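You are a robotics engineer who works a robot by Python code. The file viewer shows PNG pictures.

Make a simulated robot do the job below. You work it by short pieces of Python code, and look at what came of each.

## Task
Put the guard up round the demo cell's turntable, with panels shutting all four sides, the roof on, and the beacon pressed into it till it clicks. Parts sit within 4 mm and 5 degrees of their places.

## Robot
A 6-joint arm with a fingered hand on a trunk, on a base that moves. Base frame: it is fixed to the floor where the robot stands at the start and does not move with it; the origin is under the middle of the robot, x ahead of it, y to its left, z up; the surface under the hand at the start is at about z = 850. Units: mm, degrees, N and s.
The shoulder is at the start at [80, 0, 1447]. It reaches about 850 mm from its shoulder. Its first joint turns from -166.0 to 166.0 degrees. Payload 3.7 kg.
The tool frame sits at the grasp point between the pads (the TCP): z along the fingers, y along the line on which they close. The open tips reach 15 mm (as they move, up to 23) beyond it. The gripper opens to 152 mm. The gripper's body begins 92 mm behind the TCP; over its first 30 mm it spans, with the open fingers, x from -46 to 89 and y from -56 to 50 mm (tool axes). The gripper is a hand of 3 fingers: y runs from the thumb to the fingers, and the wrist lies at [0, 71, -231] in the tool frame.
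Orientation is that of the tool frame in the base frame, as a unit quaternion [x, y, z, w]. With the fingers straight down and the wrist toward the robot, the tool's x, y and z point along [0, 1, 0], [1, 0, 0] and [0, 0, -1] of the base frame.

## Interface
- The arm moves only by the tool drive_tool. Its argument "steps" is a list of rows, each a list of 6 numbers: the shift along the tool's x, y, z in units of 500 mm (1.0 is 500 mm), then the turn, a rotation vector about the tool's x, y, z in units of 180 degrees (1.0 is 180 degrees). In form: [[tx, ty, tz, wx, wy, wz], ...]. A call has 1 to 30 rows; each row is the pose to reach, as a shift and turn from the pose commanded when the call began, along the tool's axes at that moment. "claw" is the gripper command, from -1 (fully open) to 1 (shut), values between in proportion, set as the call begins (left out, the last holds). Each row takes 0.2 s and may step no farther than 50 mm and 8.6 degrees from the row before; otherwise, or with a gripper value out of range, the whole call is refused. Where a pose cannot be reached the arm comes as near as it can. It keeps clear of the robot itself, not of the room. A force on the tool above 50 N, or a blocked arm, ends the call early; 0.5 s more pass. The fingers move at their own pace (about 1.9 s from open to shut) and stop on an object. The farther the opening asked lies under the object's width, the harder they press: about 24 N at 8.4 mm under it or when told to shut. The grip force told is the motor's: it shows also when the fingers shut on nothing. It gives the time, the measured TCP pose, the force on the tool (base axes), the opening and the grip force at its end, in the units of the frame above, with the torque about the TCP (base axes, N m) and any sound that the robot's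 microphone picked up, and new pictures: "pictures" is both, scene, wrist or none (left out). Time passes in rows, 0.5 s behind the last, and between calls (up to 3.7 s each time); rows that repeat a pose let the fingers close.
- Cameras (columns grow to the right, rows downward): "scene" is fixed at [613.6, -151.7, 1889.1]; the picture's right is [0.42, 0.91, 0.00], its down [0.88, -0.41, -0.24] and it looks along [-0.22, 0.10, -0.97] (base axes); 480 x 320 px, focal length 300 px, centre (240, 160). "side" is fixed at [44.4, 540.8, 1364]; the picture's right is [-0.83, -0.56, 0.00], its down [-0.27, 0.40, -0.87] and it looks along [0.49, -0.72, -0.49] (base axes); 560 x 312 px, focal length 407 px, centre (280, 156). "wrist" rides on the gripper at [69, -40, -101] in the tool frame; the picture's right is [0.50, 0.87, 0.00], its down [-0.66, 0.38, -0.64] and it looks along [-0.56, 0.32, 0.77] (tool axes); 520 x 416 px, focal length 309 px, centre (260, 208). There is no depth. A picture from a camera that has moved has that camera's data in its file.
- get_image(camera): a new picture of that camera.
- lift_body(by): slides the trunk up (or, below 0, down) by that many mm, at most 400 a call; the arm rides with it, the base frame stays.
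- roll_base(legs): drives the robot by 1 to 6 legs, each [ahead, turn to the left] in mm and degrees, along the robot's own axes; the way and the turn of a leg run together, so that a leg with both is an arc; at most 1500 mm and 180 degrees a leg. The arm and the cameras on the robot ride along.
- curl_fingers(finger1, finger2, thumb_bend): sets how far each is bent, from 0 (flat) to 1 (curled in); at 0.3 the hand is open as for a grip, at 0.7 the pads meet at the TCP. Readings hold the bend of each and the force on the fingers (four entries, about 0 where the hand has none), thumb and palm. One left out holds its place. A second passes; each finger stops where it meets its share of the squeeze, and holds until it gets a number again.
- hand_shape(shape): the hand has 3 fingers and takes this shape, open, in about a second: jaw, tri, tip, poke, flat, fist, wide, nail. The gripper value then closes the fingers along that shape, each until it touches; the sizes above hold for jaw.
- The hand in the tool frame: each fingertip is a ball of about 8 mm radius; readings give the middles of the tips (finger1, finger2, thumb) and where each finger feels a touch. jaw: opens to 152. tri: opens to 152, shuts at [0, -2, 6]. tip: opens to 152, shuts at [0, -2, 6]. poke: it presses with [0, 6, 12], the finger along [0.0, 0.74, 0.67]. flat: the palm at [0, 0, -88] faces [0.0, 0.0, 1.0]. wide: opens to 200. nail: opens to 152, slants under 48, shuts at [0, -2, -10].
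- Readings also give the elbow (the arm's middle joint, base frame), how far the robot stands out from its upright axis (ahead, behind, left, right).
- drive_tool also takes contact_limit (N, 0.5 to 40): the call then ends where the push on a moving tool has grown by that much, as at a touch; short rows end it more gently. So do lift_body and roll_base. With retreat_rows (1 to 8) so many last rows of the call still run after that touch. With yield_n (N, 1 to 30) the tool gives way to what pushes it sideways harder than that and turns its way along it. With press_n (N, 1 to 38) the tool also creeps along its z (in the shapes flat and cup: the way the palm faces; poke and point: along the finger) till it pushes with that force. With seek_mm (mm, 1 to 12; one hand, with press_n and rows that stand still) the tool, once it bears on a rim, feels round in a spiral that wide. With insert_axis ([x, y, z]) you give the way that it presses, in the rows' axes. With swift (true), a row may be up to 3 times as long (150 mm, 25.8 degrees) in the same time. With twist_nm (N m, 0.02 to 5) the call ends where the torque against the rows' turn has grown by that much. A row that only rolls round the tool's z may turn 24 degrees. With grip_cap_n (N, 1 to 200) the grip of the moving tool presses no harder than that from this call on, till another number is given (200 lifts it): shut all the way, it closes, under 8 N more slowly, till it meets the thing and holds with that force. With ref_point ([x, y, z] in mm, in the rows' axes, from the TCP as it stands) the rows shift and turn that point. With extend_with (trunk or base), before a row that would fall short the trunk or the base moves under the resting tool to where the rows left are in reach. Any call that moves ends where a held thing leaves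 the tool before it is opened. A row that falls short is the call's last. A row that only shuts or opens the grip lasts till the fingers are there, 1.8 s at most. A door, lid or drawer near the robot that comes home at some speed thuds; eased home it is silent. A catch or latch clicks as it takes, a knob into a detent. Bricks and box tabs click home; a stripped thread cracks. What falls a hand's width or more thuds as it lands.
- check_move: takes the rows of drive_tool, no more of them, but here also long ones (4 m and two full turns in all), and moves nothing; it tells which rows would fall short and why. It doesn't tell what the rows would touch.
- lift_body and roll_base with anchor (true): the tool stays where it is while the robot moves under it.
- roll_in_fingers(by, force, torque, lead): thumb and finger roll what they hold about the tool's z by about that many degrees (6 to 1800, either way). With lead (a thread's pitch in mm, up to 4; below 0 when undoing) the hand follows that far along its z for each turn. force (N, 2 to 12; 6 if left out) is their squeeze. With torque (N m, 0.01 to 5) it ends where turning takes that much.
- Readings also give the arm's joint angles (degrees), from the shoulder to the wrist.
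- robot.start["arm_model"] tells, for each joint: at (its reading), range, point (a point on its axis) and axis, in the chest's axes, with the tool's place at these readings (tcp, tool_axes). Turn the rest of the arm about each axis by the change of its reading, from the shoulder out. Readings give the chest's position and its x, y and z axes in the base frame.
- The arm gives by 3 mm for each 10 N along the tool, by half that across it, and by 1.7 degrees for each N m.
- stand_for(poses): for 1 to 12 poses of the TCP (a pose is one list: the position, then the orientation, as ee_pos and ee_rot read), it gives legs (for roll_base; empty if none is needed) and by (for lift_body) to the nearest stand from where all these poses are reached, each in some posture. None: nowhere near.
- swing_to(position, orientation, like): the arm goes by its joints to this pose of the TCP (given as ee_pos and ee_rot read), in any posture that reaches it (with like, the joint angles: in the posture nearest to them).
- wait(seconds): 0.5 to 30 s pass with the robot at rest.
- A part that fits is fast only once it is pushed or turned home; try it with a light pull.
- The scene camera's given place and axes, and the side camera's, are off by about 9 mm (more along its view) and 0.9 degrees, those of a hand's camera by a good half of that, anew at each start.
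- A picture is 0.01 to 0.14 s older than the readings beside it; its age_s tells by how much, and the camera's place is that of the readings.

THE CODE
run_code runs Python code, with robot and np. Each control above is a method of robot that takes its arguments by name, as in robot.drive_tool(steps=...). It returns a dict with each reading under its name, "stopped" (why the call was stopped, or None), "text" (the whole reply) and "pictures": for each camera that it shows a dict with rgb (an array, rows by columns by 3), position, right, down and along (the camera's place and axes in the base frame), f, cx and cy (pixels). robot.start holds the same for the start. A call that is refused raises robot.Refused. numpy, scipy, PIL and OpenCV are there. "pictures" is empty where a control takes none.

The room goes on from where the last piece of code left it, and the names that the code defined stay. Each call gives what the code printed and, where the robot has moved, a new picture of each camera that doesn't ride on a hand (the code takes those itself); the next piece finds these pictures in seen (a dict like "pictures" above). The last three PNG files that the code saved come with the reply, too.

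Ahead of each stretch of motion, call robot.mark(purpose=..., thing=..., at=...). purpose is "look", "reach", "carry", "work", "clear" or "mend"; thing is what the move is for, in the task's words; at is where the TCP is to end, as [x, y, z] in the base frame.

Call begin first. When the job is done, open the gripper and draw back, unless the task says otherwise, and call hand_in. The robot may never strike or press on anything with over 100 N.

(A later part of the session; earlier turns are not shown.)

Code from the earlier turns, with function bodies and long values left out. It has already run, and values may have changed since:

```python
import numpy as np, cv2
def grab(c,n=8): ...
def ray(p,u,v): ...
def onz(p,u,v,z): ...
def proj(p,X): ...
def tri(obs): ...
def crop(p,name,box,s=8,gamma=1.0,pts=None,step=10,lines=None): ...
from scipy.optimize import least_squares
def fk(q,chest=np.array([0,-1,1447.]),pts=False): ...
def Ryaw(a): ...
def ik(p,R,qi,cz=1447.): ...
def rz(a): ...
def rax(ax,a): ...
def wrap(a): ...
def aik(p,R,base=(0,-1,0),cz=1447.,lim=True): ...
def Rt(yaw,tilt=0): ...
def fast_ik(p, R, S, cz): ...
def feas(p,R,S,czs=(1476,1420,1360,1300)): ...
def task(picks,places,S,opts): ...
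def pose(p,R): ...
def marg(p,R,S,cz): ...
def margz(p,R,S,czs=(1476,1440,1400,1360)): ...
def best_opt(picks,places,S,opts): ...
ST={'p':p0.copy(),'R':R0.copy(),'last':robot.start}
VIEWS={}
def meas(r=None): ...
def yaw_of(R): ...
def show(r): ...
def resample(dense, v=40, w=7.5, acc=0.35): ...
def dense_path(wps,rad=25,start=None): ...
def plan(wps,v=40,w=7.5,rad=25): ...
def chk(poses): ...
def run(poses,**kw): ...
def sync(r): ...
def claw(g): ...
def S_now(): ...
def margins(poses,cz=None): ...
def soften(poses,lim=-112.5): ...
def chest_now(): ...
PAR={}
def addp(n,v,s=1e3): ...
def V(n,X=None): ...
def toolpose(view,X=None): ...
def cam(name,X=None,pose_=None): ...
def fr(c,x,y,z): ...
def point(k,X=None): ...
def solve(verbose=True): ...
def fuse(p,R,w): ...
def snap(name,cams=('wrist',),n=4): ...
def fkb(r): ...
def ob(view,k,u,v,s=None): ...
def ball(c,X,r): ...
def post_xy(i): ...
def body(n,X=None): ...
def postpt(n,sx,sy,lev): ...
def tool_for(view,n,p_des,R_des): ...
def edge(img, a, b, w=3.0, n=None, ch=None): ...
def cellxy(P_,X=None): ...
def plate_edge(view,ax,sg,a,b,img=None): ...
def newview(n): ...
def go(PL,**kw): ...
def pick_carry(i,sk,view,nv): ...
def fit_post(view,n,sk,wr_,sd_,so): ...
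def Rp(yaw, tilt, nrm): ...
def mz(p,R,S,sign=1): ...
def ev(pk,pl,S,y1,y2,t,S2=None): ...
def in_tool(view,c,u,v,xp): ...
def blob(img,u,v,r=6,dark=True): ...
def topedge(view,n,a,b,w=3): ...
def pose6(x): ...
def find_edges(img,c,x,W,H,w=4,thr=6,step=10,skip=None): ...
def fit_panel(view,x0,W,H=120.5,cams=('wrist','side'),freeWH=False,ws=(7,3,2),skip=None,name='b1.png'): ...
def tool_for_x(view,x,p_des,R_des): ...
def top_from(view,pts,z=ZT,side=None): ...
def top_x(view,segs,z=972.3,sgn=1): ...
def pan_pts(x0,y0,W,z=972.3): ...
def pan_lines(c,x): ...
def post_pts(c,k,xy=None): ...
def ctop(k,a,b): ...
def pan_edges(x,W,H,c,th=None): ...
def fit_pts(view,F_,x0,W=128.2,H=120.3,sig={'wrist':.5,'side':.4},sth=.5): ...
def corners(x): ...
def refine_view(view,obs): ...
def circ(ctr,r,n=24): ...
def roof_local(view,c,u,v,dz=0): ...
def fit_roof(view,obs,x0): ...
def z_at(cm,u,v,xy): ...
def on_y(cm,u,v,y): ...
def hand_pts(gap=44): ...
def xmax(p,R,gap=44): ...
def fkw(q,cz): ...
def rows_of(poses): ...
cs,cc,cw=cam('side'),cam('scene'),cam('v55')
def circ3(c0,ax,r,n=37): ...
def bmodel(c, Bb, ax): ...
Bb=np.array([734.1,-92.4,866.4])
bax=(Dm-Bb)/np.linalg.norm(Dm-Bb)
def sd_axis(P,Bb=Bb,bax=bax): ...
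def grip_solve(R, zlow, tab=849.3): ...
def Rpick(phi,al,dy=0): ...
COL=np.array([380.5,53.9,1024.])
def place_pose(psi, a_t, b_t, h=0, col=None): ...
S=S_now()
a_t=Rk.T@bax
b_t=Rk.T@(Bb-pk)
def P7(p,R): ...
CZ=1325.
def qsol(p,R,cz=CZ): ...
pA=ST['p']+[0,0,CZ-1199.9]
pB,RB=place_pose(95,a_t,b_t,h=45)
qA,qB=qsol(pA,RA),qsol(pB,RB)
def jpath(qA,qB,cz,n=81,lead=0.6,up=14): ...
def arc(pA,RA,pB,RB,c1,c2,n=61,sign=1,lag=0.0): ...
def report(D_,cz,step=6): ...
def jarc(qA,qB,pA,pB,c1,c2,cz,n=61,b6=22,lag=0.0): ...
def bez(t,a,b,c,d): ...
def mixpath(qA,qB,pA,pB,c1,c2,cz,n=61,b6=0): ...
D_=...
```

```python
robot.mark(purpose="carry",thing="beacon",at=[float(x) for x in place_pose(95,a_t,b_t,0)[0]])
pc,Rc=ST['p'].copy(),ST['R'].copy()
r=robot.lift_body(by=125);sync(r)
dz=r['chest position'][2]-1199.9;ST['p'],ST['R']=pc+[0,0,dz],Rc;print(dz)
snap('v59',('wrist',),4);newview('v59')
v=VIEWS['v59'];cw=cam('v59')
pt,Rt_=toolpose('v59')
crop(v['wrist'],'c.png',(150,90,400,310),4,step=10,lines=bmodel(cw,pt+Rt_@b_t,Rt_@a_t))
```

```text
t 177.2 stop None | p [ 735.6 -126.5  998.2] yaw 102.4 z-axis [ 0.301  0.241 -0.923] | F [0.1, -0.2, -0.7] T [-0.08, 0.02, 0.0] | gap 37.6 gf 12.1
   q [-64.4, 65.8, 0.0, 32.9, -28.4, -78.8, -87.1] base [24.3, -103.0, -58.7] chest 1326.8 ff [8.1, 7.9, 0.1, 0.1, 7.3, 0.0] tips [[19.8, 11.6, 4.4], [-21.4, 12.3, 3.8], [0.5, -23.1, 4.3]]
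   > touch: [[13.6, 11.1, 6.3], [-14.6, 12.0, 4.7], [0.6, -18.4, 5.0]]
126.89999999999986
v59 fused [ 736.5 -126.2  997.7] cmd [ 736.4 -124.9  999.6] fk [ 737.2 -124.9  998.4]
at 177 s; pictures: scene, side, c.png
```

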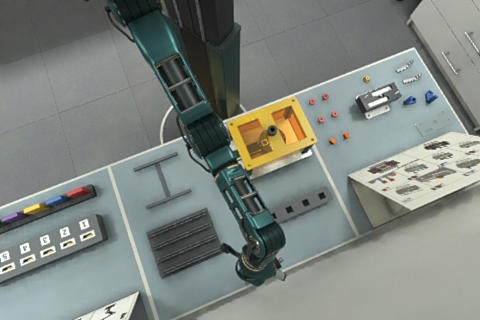

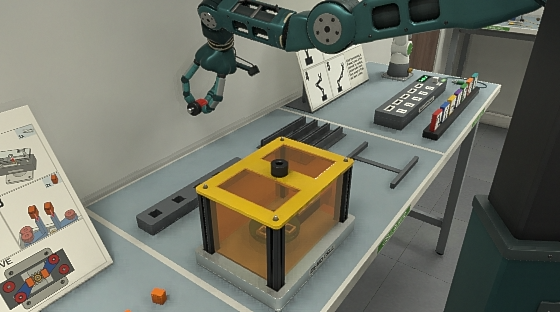

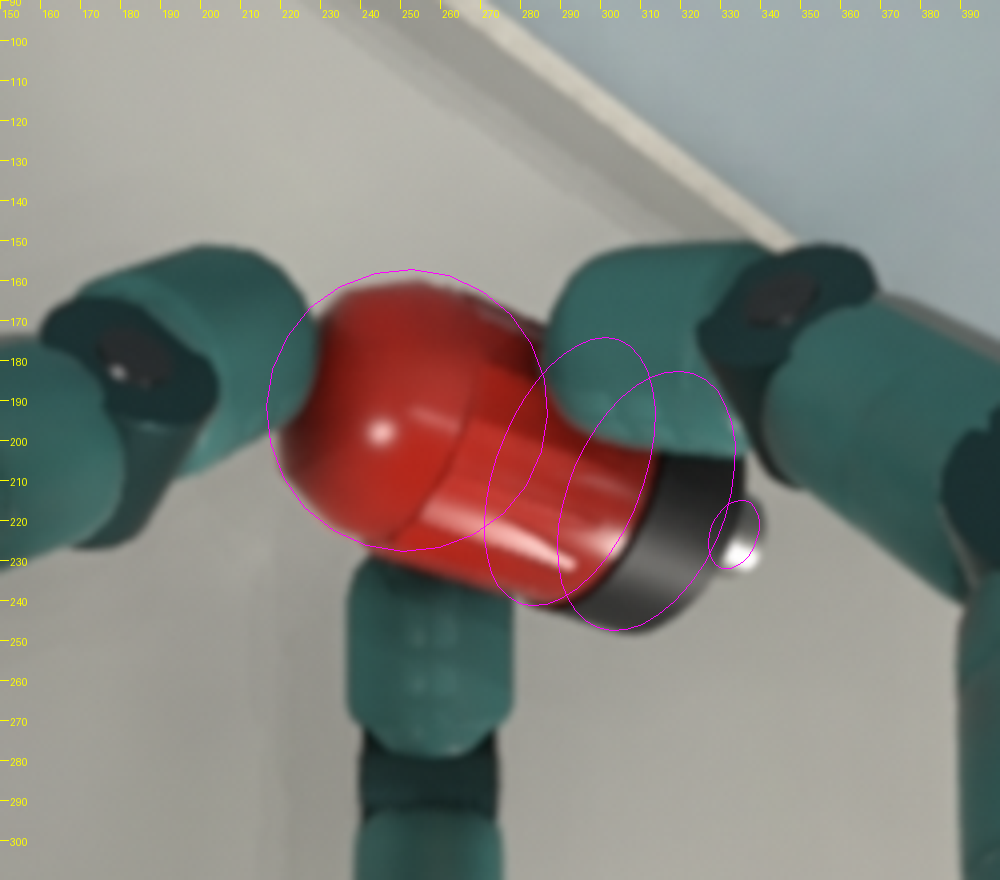

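```python
pt,Rt_=toolpose('v58');a_t=Rt_.T@bax;b_t=Rt_.T@(Bb-pt)+[0,0.6,0];print(a_t.round(3),b_t.round(1))
CZ=1326.8
pA,RA=ST['p'].copy(),ST['R'].copy();pB,RB=place_pose(95,a_t,b_t,h=32)
qA,qB=qsol(pA,RA,CZ),qsol(pB,RB,CZ)
D_=mixpath(qA,qB,pA,pB,(715,-70,1030),(590,55,1135),CZ);D_[0]=(pA,RA);D_[-1]=(pB,RB)
report(D_,CZ,10)
PL=resample(D_,40,8.2);k=len(PL)//2;print(len(PL))
r=go(PL[:k])
assert not r['stopped'] and min(np.array(r['finger forces'])[[0,1,4]])>4
r=go(PL[k:])
snap('v60',('wrist','side','scene'),6);newview('v60')
v=VIEWS['v60'];cw=cam('v60');pt,Rt_=toolpose('v60')
def cmodel(c,col=COL): return [proj(c,circ3(col,np.array([0,0,1.]),14)),proj(c,circ3(col,np.array([0,0,1.]),5.5))]
crop(v['wrist'],'c.png',(190,120,440,320),5,step=10,lines=bmodel(cw,pt+Rt_@b_t,Rt_@a_t)+cmodel(cw))
crop(v['side'],'a.png',(250,110,320,185),14,step=10,lines=bmodel(cs,pt+Rt_@b_t,Rt_@a_t)+cmodel(cs))
```

```text
[ 0.019 -0.988 -0.153] [-0.4 31.9 13.8]
[ -6.  65.   0.  34. -29. -80. -87.] m 32 [ 736. -125. 1000.] z [ 0.3   0.24 -0.92] xmax 774 zmin 977 elb [ 389. -138. 1217.] wr [ 652. -112. 1225.]
[ -1.  48.   0.  69.  -2. -96. -58.] m 19 [ 717.  -93. 1020.] z [ 0.59  0.52 -0.61] xmax 749 zmin 986 elb [ 343. -168. 1124.] wr [ 591. -165. 1212.]
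[  -0.   36.    0.   89.   23. -103.  -15.] m 12 [ 681.  -54. 1047.] z [ 0.79  0.5  -0.37] xmax 710 zmin 998 elb [ 296. -170. 1072.] wr [ 530. -169. 1195.]
[  -2.   29.    0.  104.   47. -101.   32.] m 14 [ 629.  -16. 1073.] z [ 0.83  0.42 -0.36] xmax 648 zmin 1045 elb [ 260. -165. 1044.] wr [ 477. -158. 1194.]
[ -1.  23.   0. 113.  70. -93.  73.] m 22 [ 561.   18. 1093.] z [ 0.7   0.54 -0.47] xmax 589 zmin 1053 elb [ 232. -168. 1026.] wr [ 438. -165. 1191.]
[  3.  16.   0. 114.  96. -84.  99.] m 31 [ 478.   40. 1101.] z [ 0.38  0.81 -0.44] xmax 522 zmin 1061 elb [ 193. -177. 1008.] wr [ 415. -188. 1149.]
[  4.   8.   0. 103. 122. -87. 112.] m 28 [ 381.   45. 1090.] z [-0.09  0.98 -0.15] xmax 480 zmin 1000 elb [ 147. -176.  993.] wr [ 403. -192. 1055.]
34
t 181.1 stop None | p [ 635.8  -19.9 1067.6] yaw -46.3 z-axis [ 0.833  0.424 -0.355] | F [0.2, 0.6, -0.8] T [-0.02, 0.04, -0.01] | gap 36.1 gf 12.0
   q [-60.5, 29.3, 0.0, 101.9, 44.4, -101.9, 27.1] base [24.3, -103.0, -58.7] chest 1326.0 ff [8.3, 8.5, 0.0, 0.1, 7.0, 0.1] tips [[19.9, 11.0, 4.7], [-21.5, 12.0, 5.7], [0.5, -23.1, 4.3]]
   > touch: [[14.5, 11.2, 5.0], [-15.0, 12.0, 6.0], [0.2, -17.0, 6.3]]
t 185.0 stop None | p [ 380.2   45.3 1088.2] yaw -77.9 z-axis [-0.091  0.984 -0.153] | F [-0.1, 0.2, 0.1] T [0.0, -0.03, -0.03] | gap 35.8 gf 11.7
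   q [-55.1, 7.9, 0.0, 103.0, 122.4, -87.0, 111.5] base [24.3, -103.0, -58.7] chest 1326.0 ff [8.4, 8.2, 0.1, 0.0, 6.2, 0.0] tips [[19.9, 11.0, 4.7], [-21.5, 12.0, 5.7], [0.5, -23.1, 4.3]]
   > touch: [[13.1, 10.6, 6.2], [-15.1, 12.1, 5.7], [0.1, -17.4, 6.5]]
v60 fused [ 380.    44.5 1088.8] cmd [ 381.    45.2 1089.7] fk [ 381.2   45.1 1088.1]
at 185 s; pictures: scene, side, c.png, a.png
```

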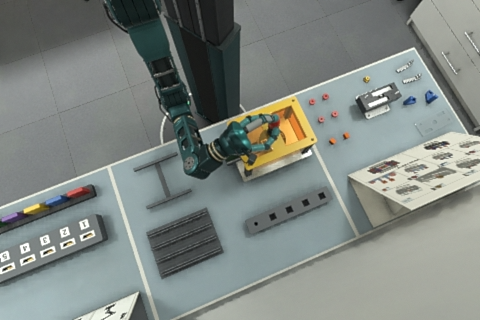

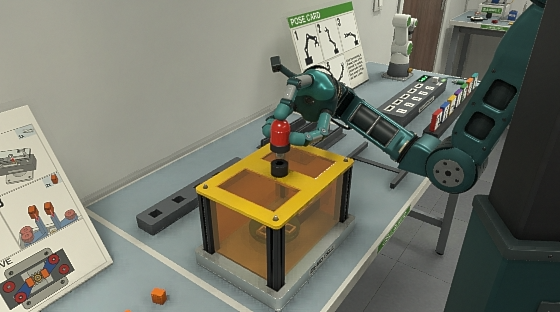

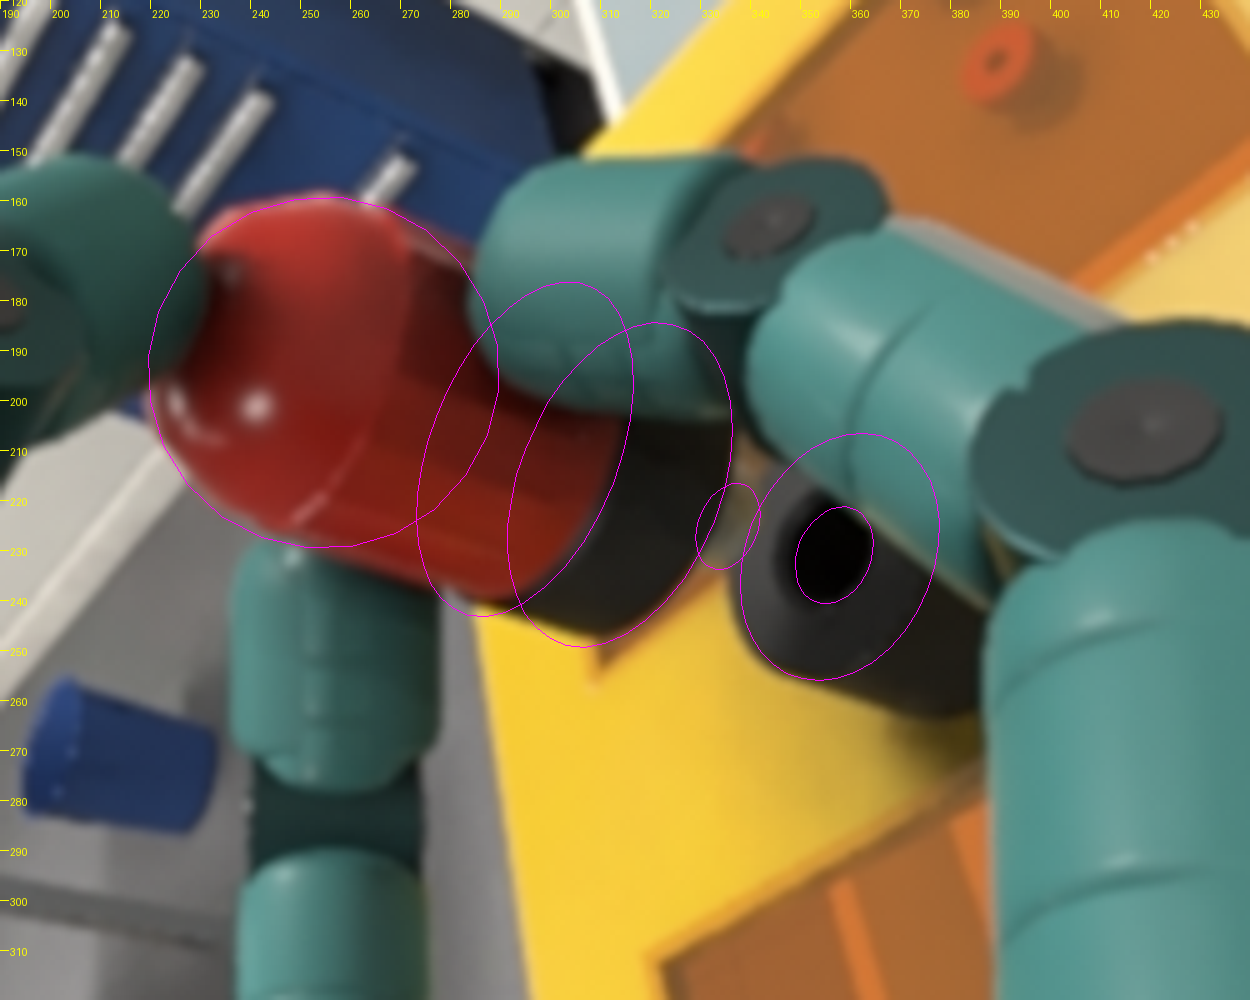

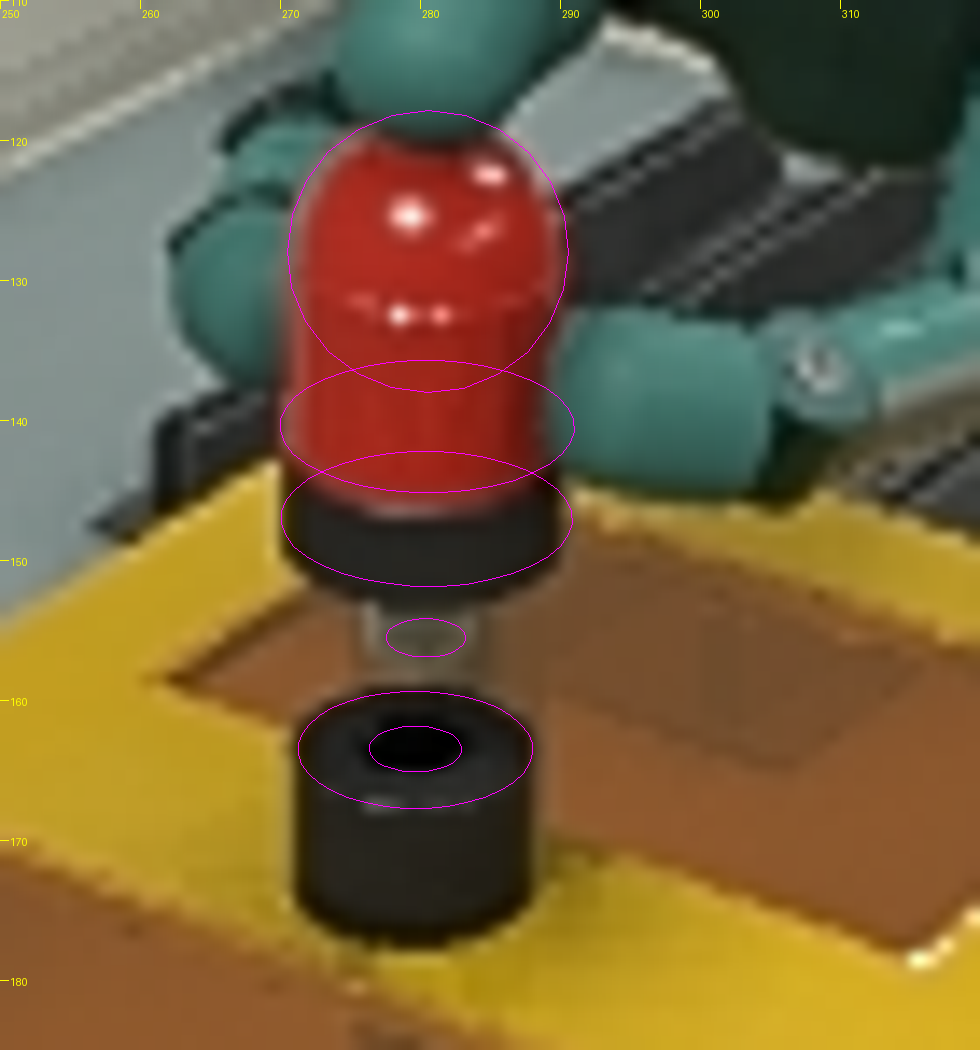

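```python
crop(v['wrist'],'c.png',(270,180,390,275),10,gamma=0.6,step=10)
crop(v['wrist'],'b.png',(205,145,325,255),9,gamma=0.8,step=10)
crop(v['side'],'a.png',(260,112,302,182),16,gamma=0.7,step=5)
```

```text
at 185 s; pictures: c.png, b.png, a.png
```

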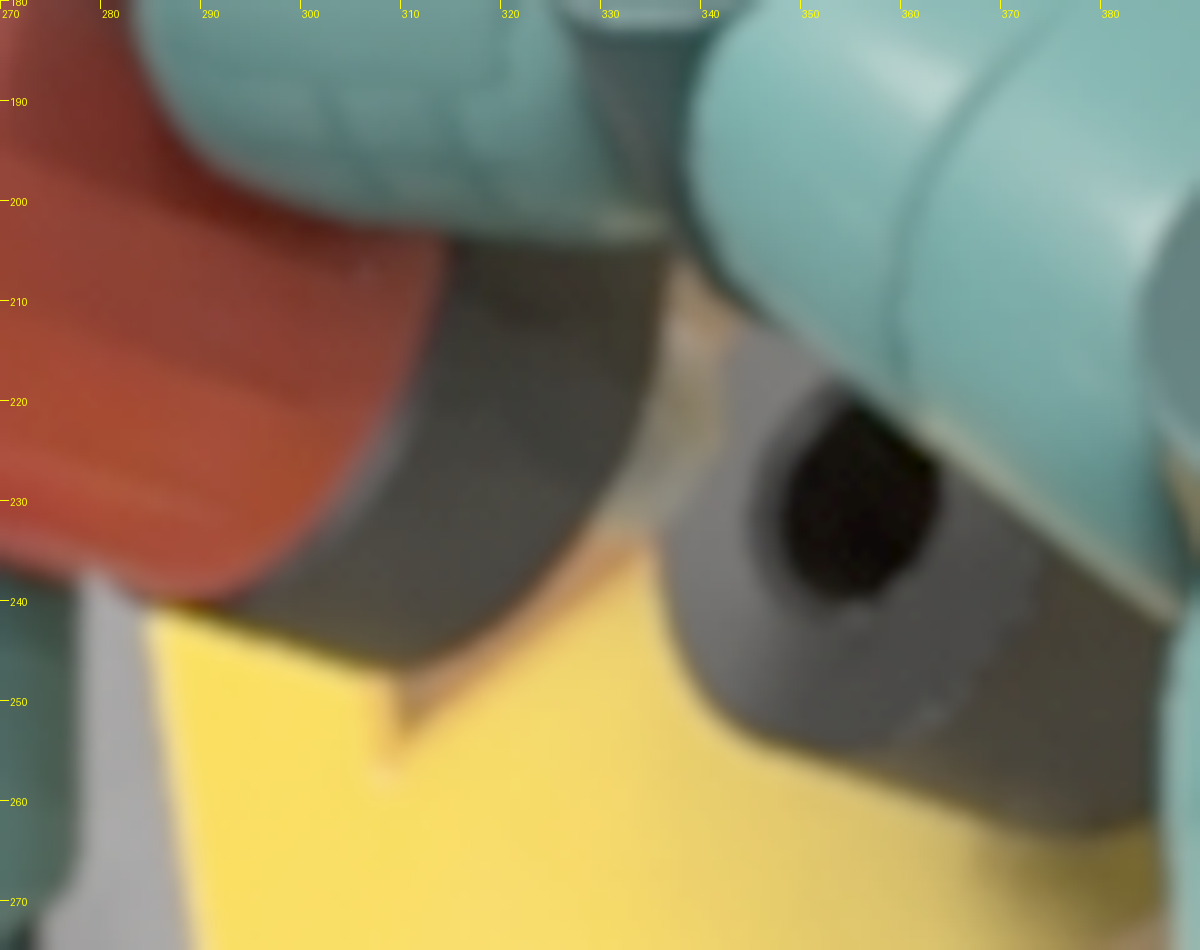

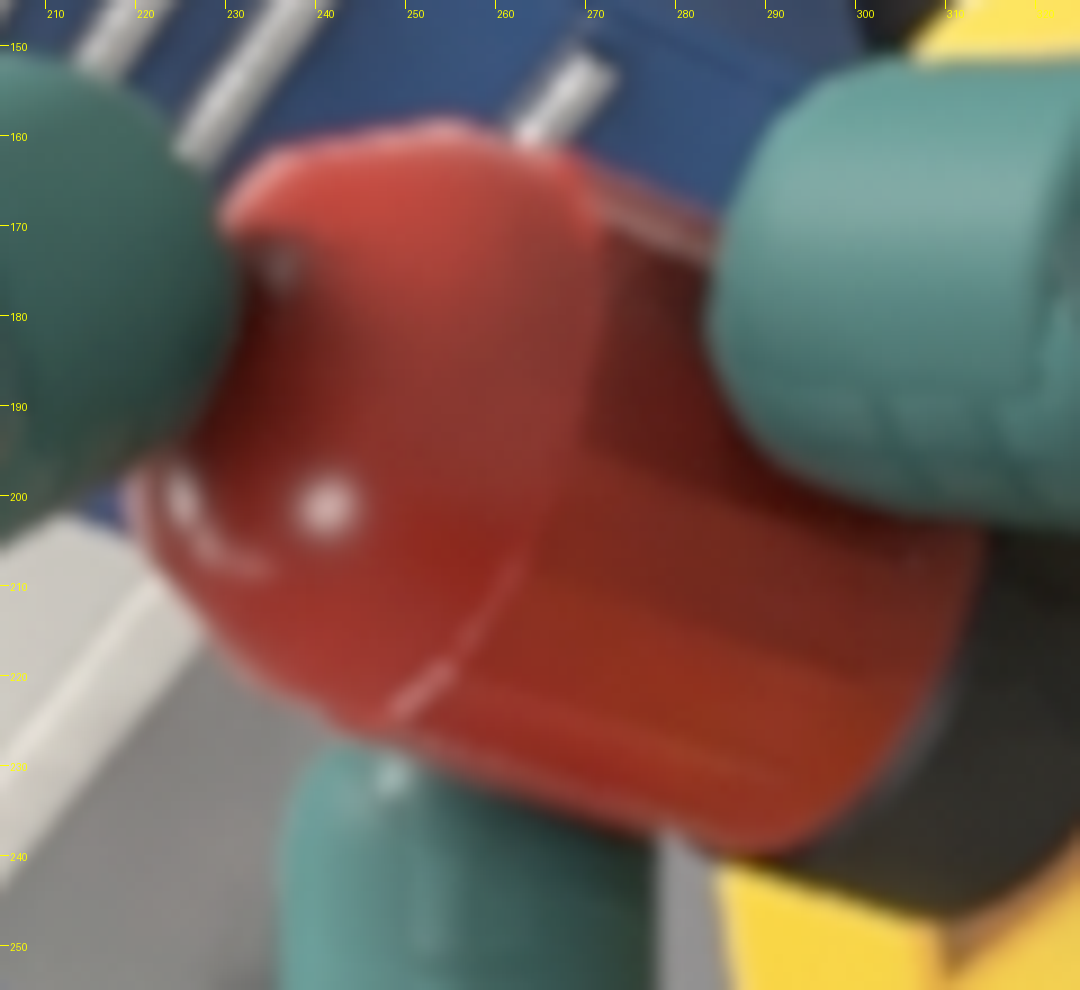

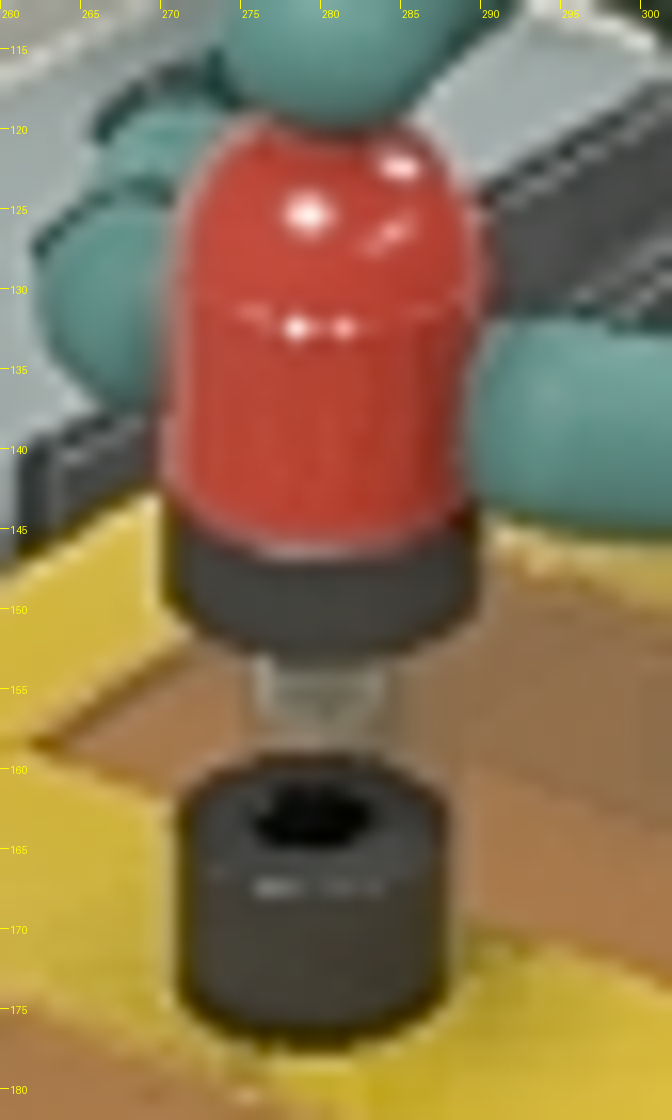

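```python
def dpoly(P,uv):
    uv=np.array(uv,float);A=P[:-1];Bq=P[1:];d=Bq-A;o=[];ctr=P.mean(0)
    for x in uv:
        t=np.clip(((x-A)*d).sum(1)/((d*d).sum(1)+1e-12),0,1);C=A+d*t[:,None];k=np.argmin(((C-x)**2).sum(1))
        n=np.array([d[k,1],-d[k,0]]);n/=np.linalg.norm(n);o.append((x-C[k])@n)
    return np.array(o)
def dcyl(c,X,ax,r,uv):
    o=[]
    for u,v_ in uv:
        O,d=ray(c,u,v_);n=np.cross(d,ax);n/=np.linalg.norm(n);o.append((abs((X-O)@n)-r)*c['f']/np.linalg.norm(X-O))
    return np.array(o)
def dsph(c,X,r,uv):
    o=[]
    for u,v_ in uv:
        O,d=ray(c,u,v_);d=d/np.linalg.norm(d);o.append((np.linalg.norm(np.cross(X-O,d))-r)*c['f']/np.linalg.norm(X-O))
    return np.array(o)
Z=np.array([0,0,1.])
def resid(x):
    Bq=x[:3];a=np.array([x[3],x[4],1.]);a/=np.linalg.norm(a);rb,rr,hb,hd,rp,lp=x[5:11];C=x[11:14];rc=x[14]
    cw=cam('v60',{'d_v60':x[15:21]})
    cr=lambda c,X,ax,r,uv:dpoly(proj(c,circ3(X,ax,r,73)),uv)
    W=[cr(cw,Bq,a,rb,[(336.8,207),(335.8,215),(334.5,221),(332,228),(328.5,233.5),(324,239),(319,243),(313,246),(309,247.2)]),
       dcyl(cw,Bq,a,rb,[(288,241.2),(298,244.2),(305,246.3)]),
       cr(cw,Bq+hb*a,a,rr,[(314.6,205),(313,212),(310,220),(306,227),(301,233),(296,237.5),(290,239.8)]),
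       dcyl(cw,Bq+20*a,a,rr,[(255,229.5),(265,233),(275,236.5),(272,163.3),(283,167.8)]),
       dsph(cw,Bq+hd*a,rr,[(229.5,168),(235,162),(245,159.4),(255,158),(263,160),(218.5,199),(221,207),(226,214),(232,220),(240,224.5),(246,227)])*.6,
       dcyl(cw,Bq-12*a,a,rp,[(330,232.8),(334,233.8)]),cr(cw,Bq-lp*a,a,rp,[(338,231),(341,225),(342.3,219)])*.5,
       cr(cw,C,Z,rc,[(335.8,237),(337,244),(340,250),(346,254),(356,255),(365,251),(371,243),(373.5,237)]),
       dcyl(cw,C,Z,rc,[(350,255.3),(360,258.8),(370,262.2)]),
       cr(cw,C,Z,x[21],[(345,230),(347,238),(353,242),(348,223),(353,218)])]
    Sd=[dcyl(cs,Bq+20*a,a,rr,[(270.4,131),(270.3,140),(290.2,130)]),dsph(cs,Bq+hd*a,rr,[(272.3,122.8),(274.8,119.8),(287,121),(289.2,124.5)]),
        dcyl(cs,Bq,a,rb,[(270,147),(290,147)])*2,cr(cs,Bq,a,rb,[(280,153.2),(273,151.3),(287,151.3)]),cr(cs,Bq+hb*a,a,rr,[(280,146.4)]),
        dcyl(cs,Bq-12*a,a,rp,[(276,155),(283.9,155)]),cr(cs,Bq-lp*a,a,rp,[(280,158)]),
        dcyl(cs,C,Z,rc,[(270.9,168),(288.1,168)])*2,cr(cs,C,Z,rc,[(279.5,159),(279.5,167.4)])]
    return np.r_[np.concatenate(W)/.5,np.concatenate(Sd)/.3,x[15:21]/np.array([1,1,1,.15,.15,.15]),(C-COL)/1.0]
x0=np.r_[pt+Rt_@b_t,0,0,17,16,12,34,6,16,COL,14,np.zeros(6),7.5]
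s=least_squares(resid,x0,loss='soft_l1');x=s.x;cov=np.linalg.inv(s.jac.T@s.jac)
print('base',x[:3].round(1),'lean deg',np.degrees(x[3:5]).round(1),'+-',np.degrees(np.sqrt(np.diag(cov))[3:5]).round(1),'dims',x[5:11].round(1),'col',x[11:15].round(1),'d',x[15:21].round(2),'chamfer r',x[21].round(1),'rms',np.sqrt((s.fun**2).mean()).round(2))
a_w=np.array([x[3],x[4],1.]);a_w/=np.linalg.norm(a_w);tip=x[:3]-x[10]*a_w;print('tip',tip.round(1),'tip-col',(tip-x[11:14]).round(1))
XB=x.copy();PAR['d_v60'][0]=x[15:21];cw=cam('v60')
def bm2(c,Bq,a,x=XB): return [proj(c,circ3(Bq,a,x[5])),proj(c,circ3(Bq+x[7]*a,a,x[6])),proj(c,circ3(Bq-x[10]*a,a,x[9])),ball(c,Bq+x[8]*a,x[6])]
crop(v['wrist'],'c.png',(210,145,390,275),6,gamma=0.7,step=10,lines=bm2(cw,x[:3],a_w)+cmodel(cw,x[11:14]))
```

```text
base [ 379.8   54.2 1052.9] lean deg [-0.8 -0. ] +- [0.8 1. ] dims [16.3 15.8 12.4 36.   5.8 14. ] col [ 380.7   54.2 1024.7   14.4] d [ 0.11 -0.1  -0.8  -0.06  0.05 -0.  ] chamfer r 7.1 rms 0.64
tip [ 380.    54.2 1038.9] tip-col [-0.8  0.  14.2]
at 185 s; pictures: c.png
```

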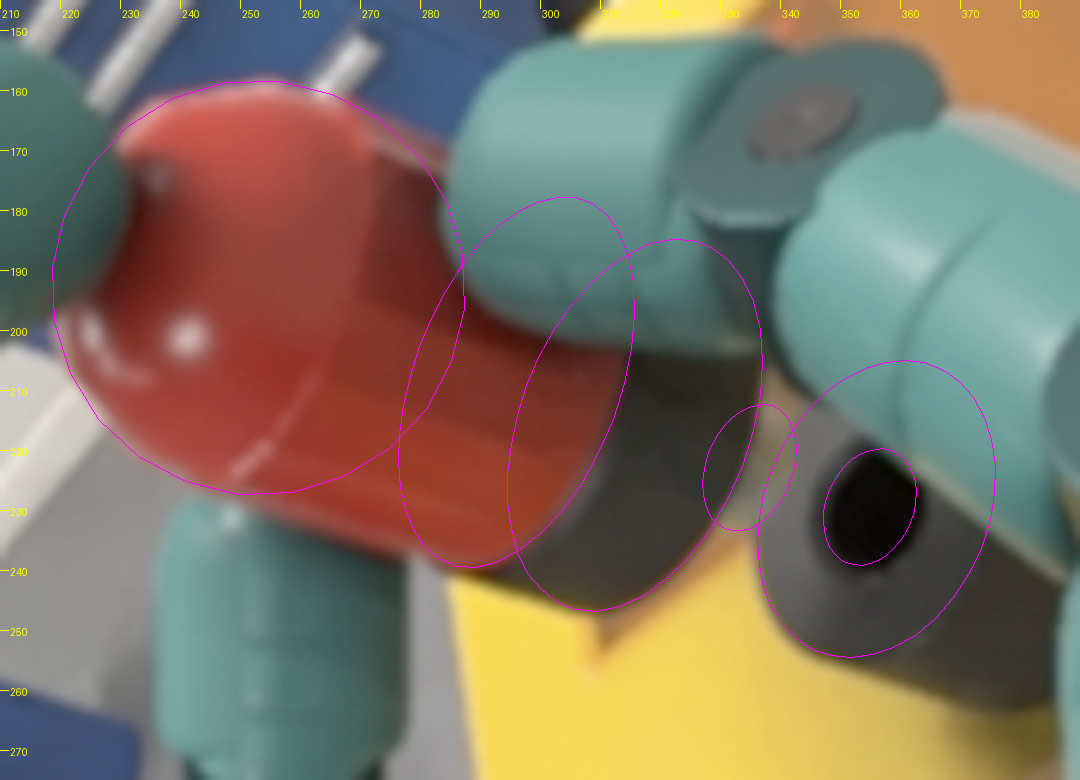

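```python
robot.mark(purpose="work",thing="beacon into the roof's collar",at=[float(x) for x in ST['p']+[0.8,0,-28.5]])
p0,R0=ST['p'].copy(),ST['R'].copy();P_above=p0.copy()
PL=plan([(p0+[0.8,0,-8],R0),(p0+[0.8,0,-29],R0)],v=3.5,w=5,rad=3)
r=go(PL,contact_limit=4)
snap('v61',('wrist','side'),4);newview('v61');v=VIEWS['v61']
print('down',(VIEWS['v60']['pose'][0]-v['pose'][0]).round(1))
crop(v['wrist'],'c.png',(200,130,400,290),5,gamma=0.7,step=10)
crop(v['side'],'a.png',(255,115,310,185),14,gamma=0.7,step=5)
```

```text
t 188.0 stop stopped in row 11: the force on the tool changed by as much as was asked; the commanded pose now lies on the row's line, as far along as the tool got | p [ 381.1   44.4 1063.1] yaw -78.0 z-axis [-0.088  0.984 -0.155] | F [0.2, 0.6, 2.2] T [-0.01, 0.09, -0.02] | gap 35.7 gf 12.1
   q [-55.1, 7.4, 0.0, 97.8, 122.5, -90.0, 106.7] base [24.3, -103.0, -58.7] chest 1325.9 ff [9.4, 10.1, 0.0, 0.1, 5.9, 0.0] tips [[18.8, 11.2, 3.7], [-21.5, 12.0, 5.7], [0.5, -23.1, 4.3]]
   > touch: [[14.5, 11.0, 5.8], [-14.8, 11.8, 6.8], [-1.0, -16.5, 6.3]]
   > heard: snap
   > stopped in row 11: the force on the tool changed by as much as was asked; the commanded pose now lies on the row's line, as far along as the tool got
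v61 fused [ 381.3   44.1 1062.9] cmd [ 381.1   44.4 1063.1] fk [ 383.2   45.  1061.4]
down [-1.3  0.4 25.9]
at 188 s; pictures: scene, side, c.png, a.png
```

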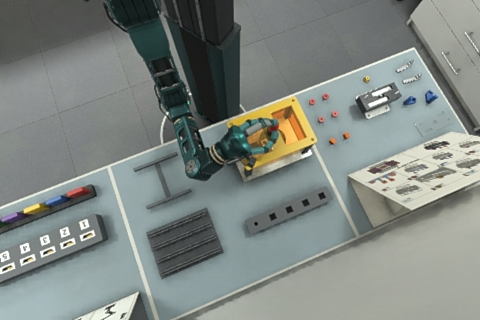

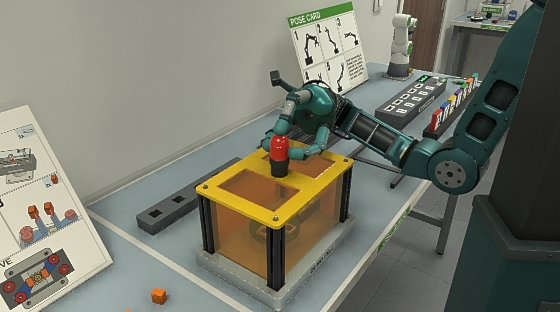

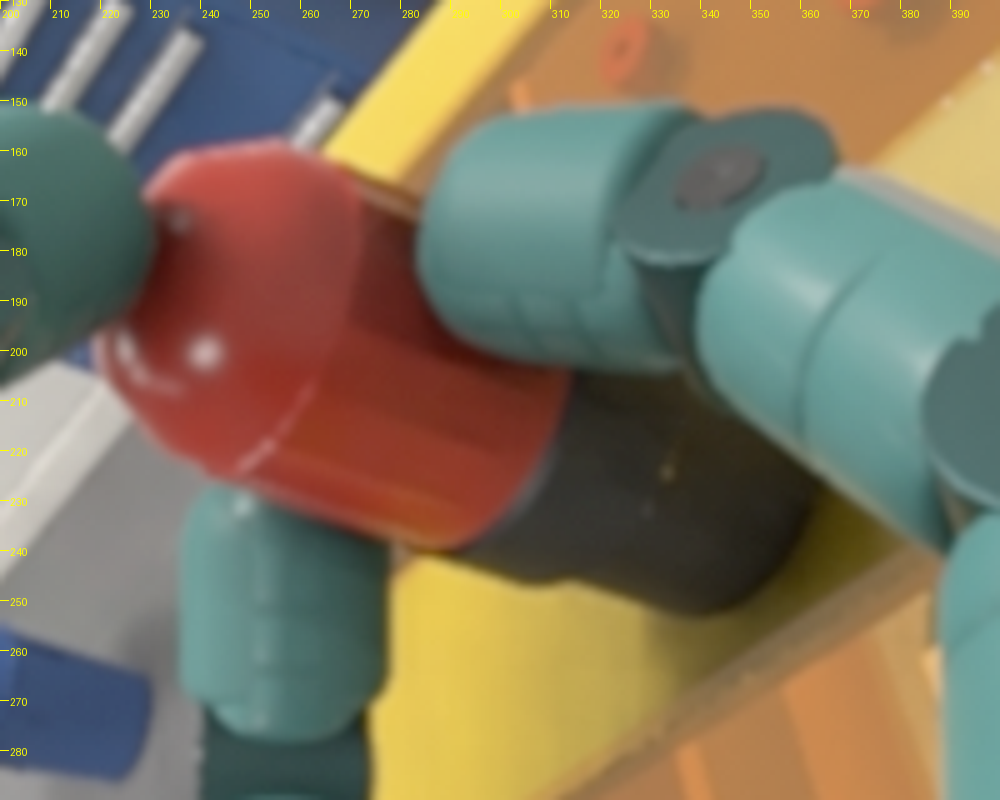

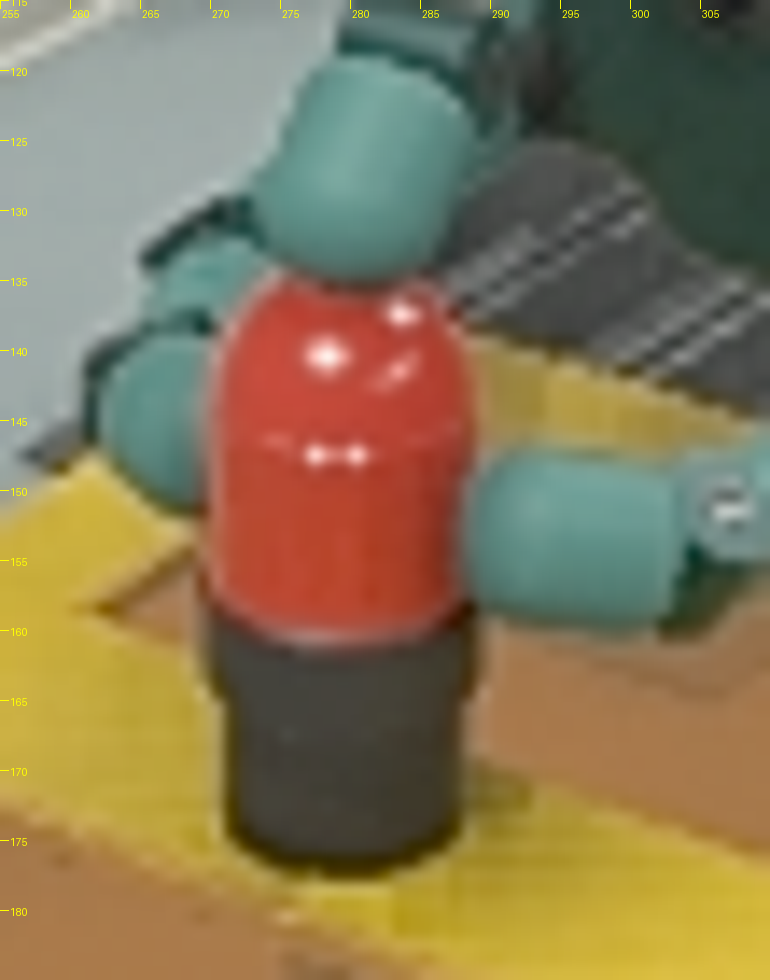

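```python
p1,R1=ST['p'].copy(),ST['R'].copy();P_seat=p1.copy()
r=run([(p1+[0,0,-d],R1) for d in (0.7,1.4,2.1,2.8,3.5)],contact_limit=7)
snap('v62',('wrist','side'),4);newview('v62');v=VIEWS['v62']
crop(v['wrist'],'c.png',(200,130,400,290),5,gamma=0.7,step=10)
crop(v['side'],'a.png',(255,115,310,185),14,gamma=0.7,step=5)
```

```text
t 189.7 stop stopped in row 5: the force on the tool changed by as much as was asked; the commanded pose now lies on the row's line, as far along as the tool got | p [ 381.    44.2 1063. ] yaw -77.4 z-axis [-0.09   0.984 -0.153] | F [0.4, -0.1, 2.3] T [0.0, 0.06, 0.02] | gap 36.4 gf 11.9
   q [-55.1, 7.4, 0.0, 97.8, 122.5, -90.1, 106.7] base [24.3, -103.0, -58.7] chest 1325.9 ff [9.7, 10.0, 0.0, 0.0, 5.6, 0.0] tips [[20.3, 11.5, 3.7], [-20.4, 11.8, 5.1], [0.5, -23.1, 4.3]]
   > touch: [[14.1, 11.4, 5.4], [-15.3, 12.4, 6.8], [-0.4, -17.0, 5.9]]
   > stopped in row 5: the force on the tool changed by as much as was asked; the commanded pose now lies on the row's line, as far along as the tool got
v62 fused [ 381.2   43.9 1062.8] cmd [ 381.    44.2 1063. ] fk [ 382.8   45.  1061.3]
at 190 s; pictures: scene, side, c.png, a.png
```

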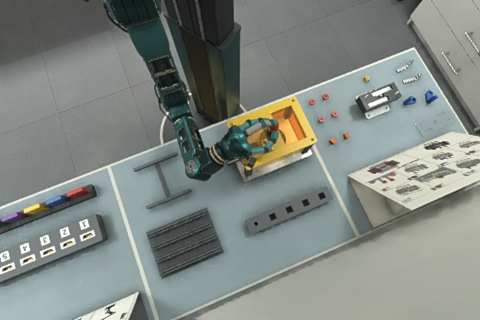

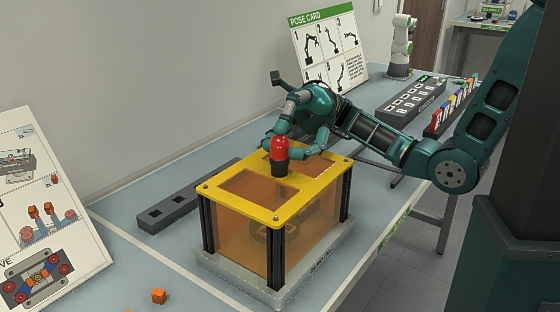

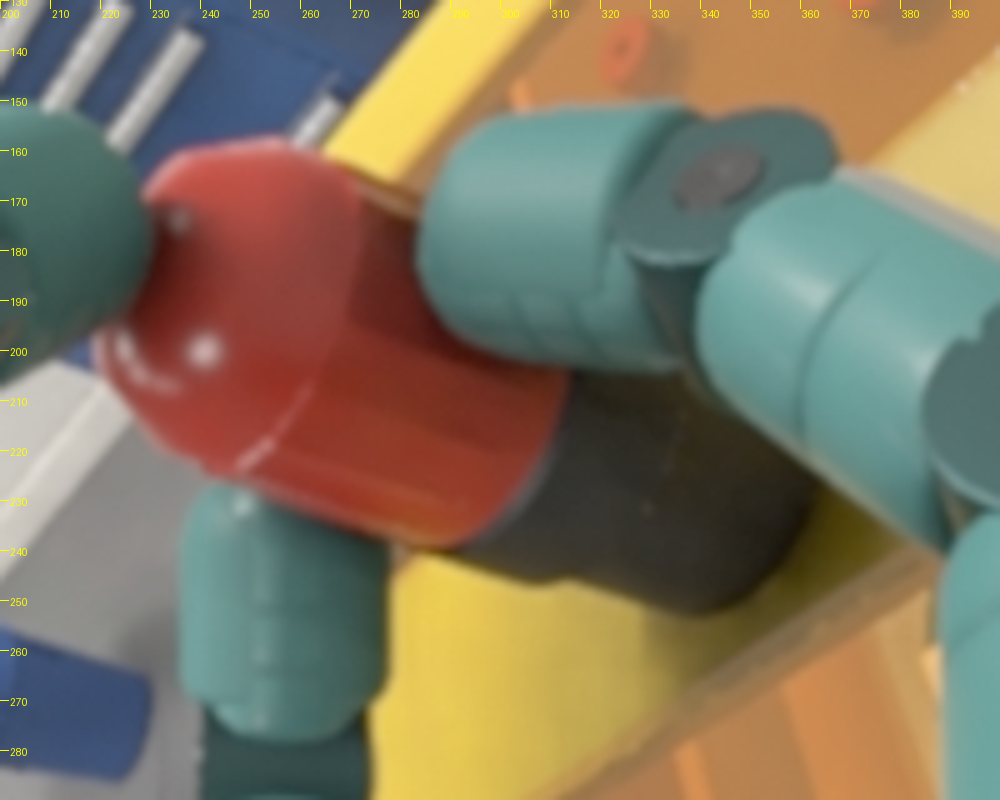

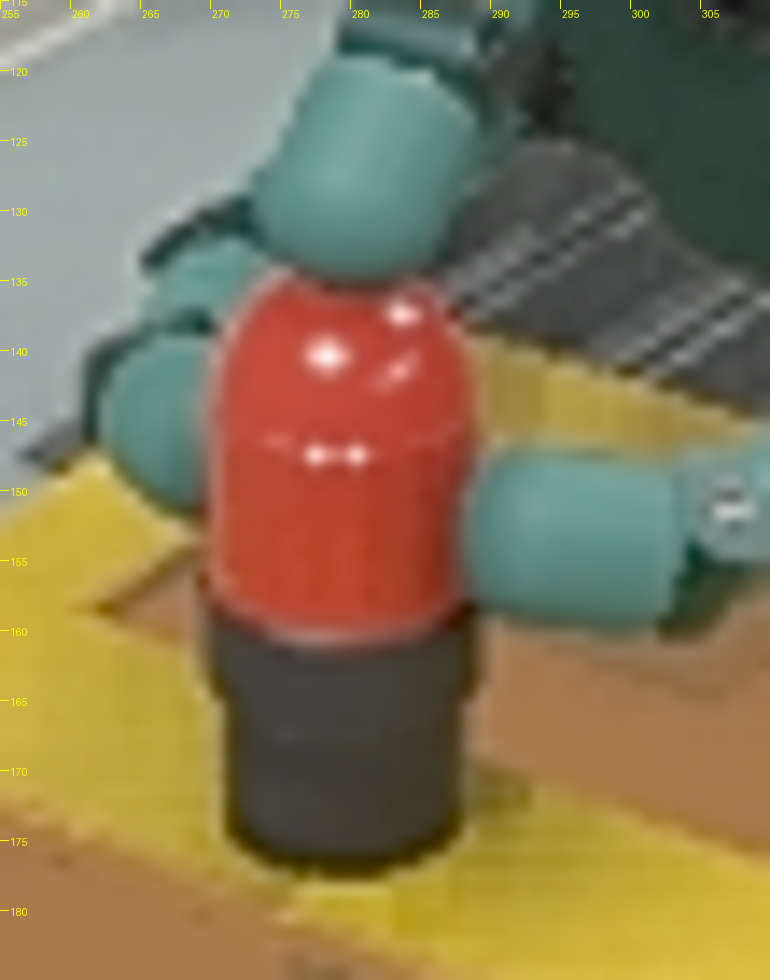

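```python
p1,R1=ST['p'].copy(),ST['R'].copy()
r=run([(p1+[0,0,d],R1) for d in (0.6,1.2,1.7,1.7,1.7,1.7,1.7)])
snap('v63',('wrist','side'),4);newview('v63');v=VIEWS['v63']
crop(v['wrist'],'c.png',(200,130,400,290),5,gamma=0.7,step=10)
crop(v['side'],'a.png',(255,115,310,185),14,gamma=0.7,step=5)
```

```text
t 191.6 stop None | p [ 382.5   43.9 1062.5] yaw -77.4 z-axis [-0.09   0.984 -0.153] | F [-1.0, 0.4, -0.1] T [0.01, 0.05, -0.01] | gap 34.8 gf 11.7
   q [-55.0, 7.4, 0.0, 97.8, 122.5, -90.1, 106.8] base [24.3, -103.0, -58.7] chest 1326.0 ff [9.0, 9.6, 0.1, 0.1, 5.9, 0.0] tips [[19.0, 10.6, 3.8], [-20.4, 11.8, 5.1], [0.5, -23.1, 4.3]]
   > mean force: [0.2, 0.11, -0.44]
   > touch: [[14.2, 10.7, 6.3], [-14.7, 11.8, 6.6], [-0.2, -16.9, 6.1]]
v63 fused [ 381.5   43.6 1062.2] cmd [ 381.    44.2 1064.7] fk [ 383.1   44.4 1061.4]
at 192 s; pictures: scene, side, c.png, a.png
```

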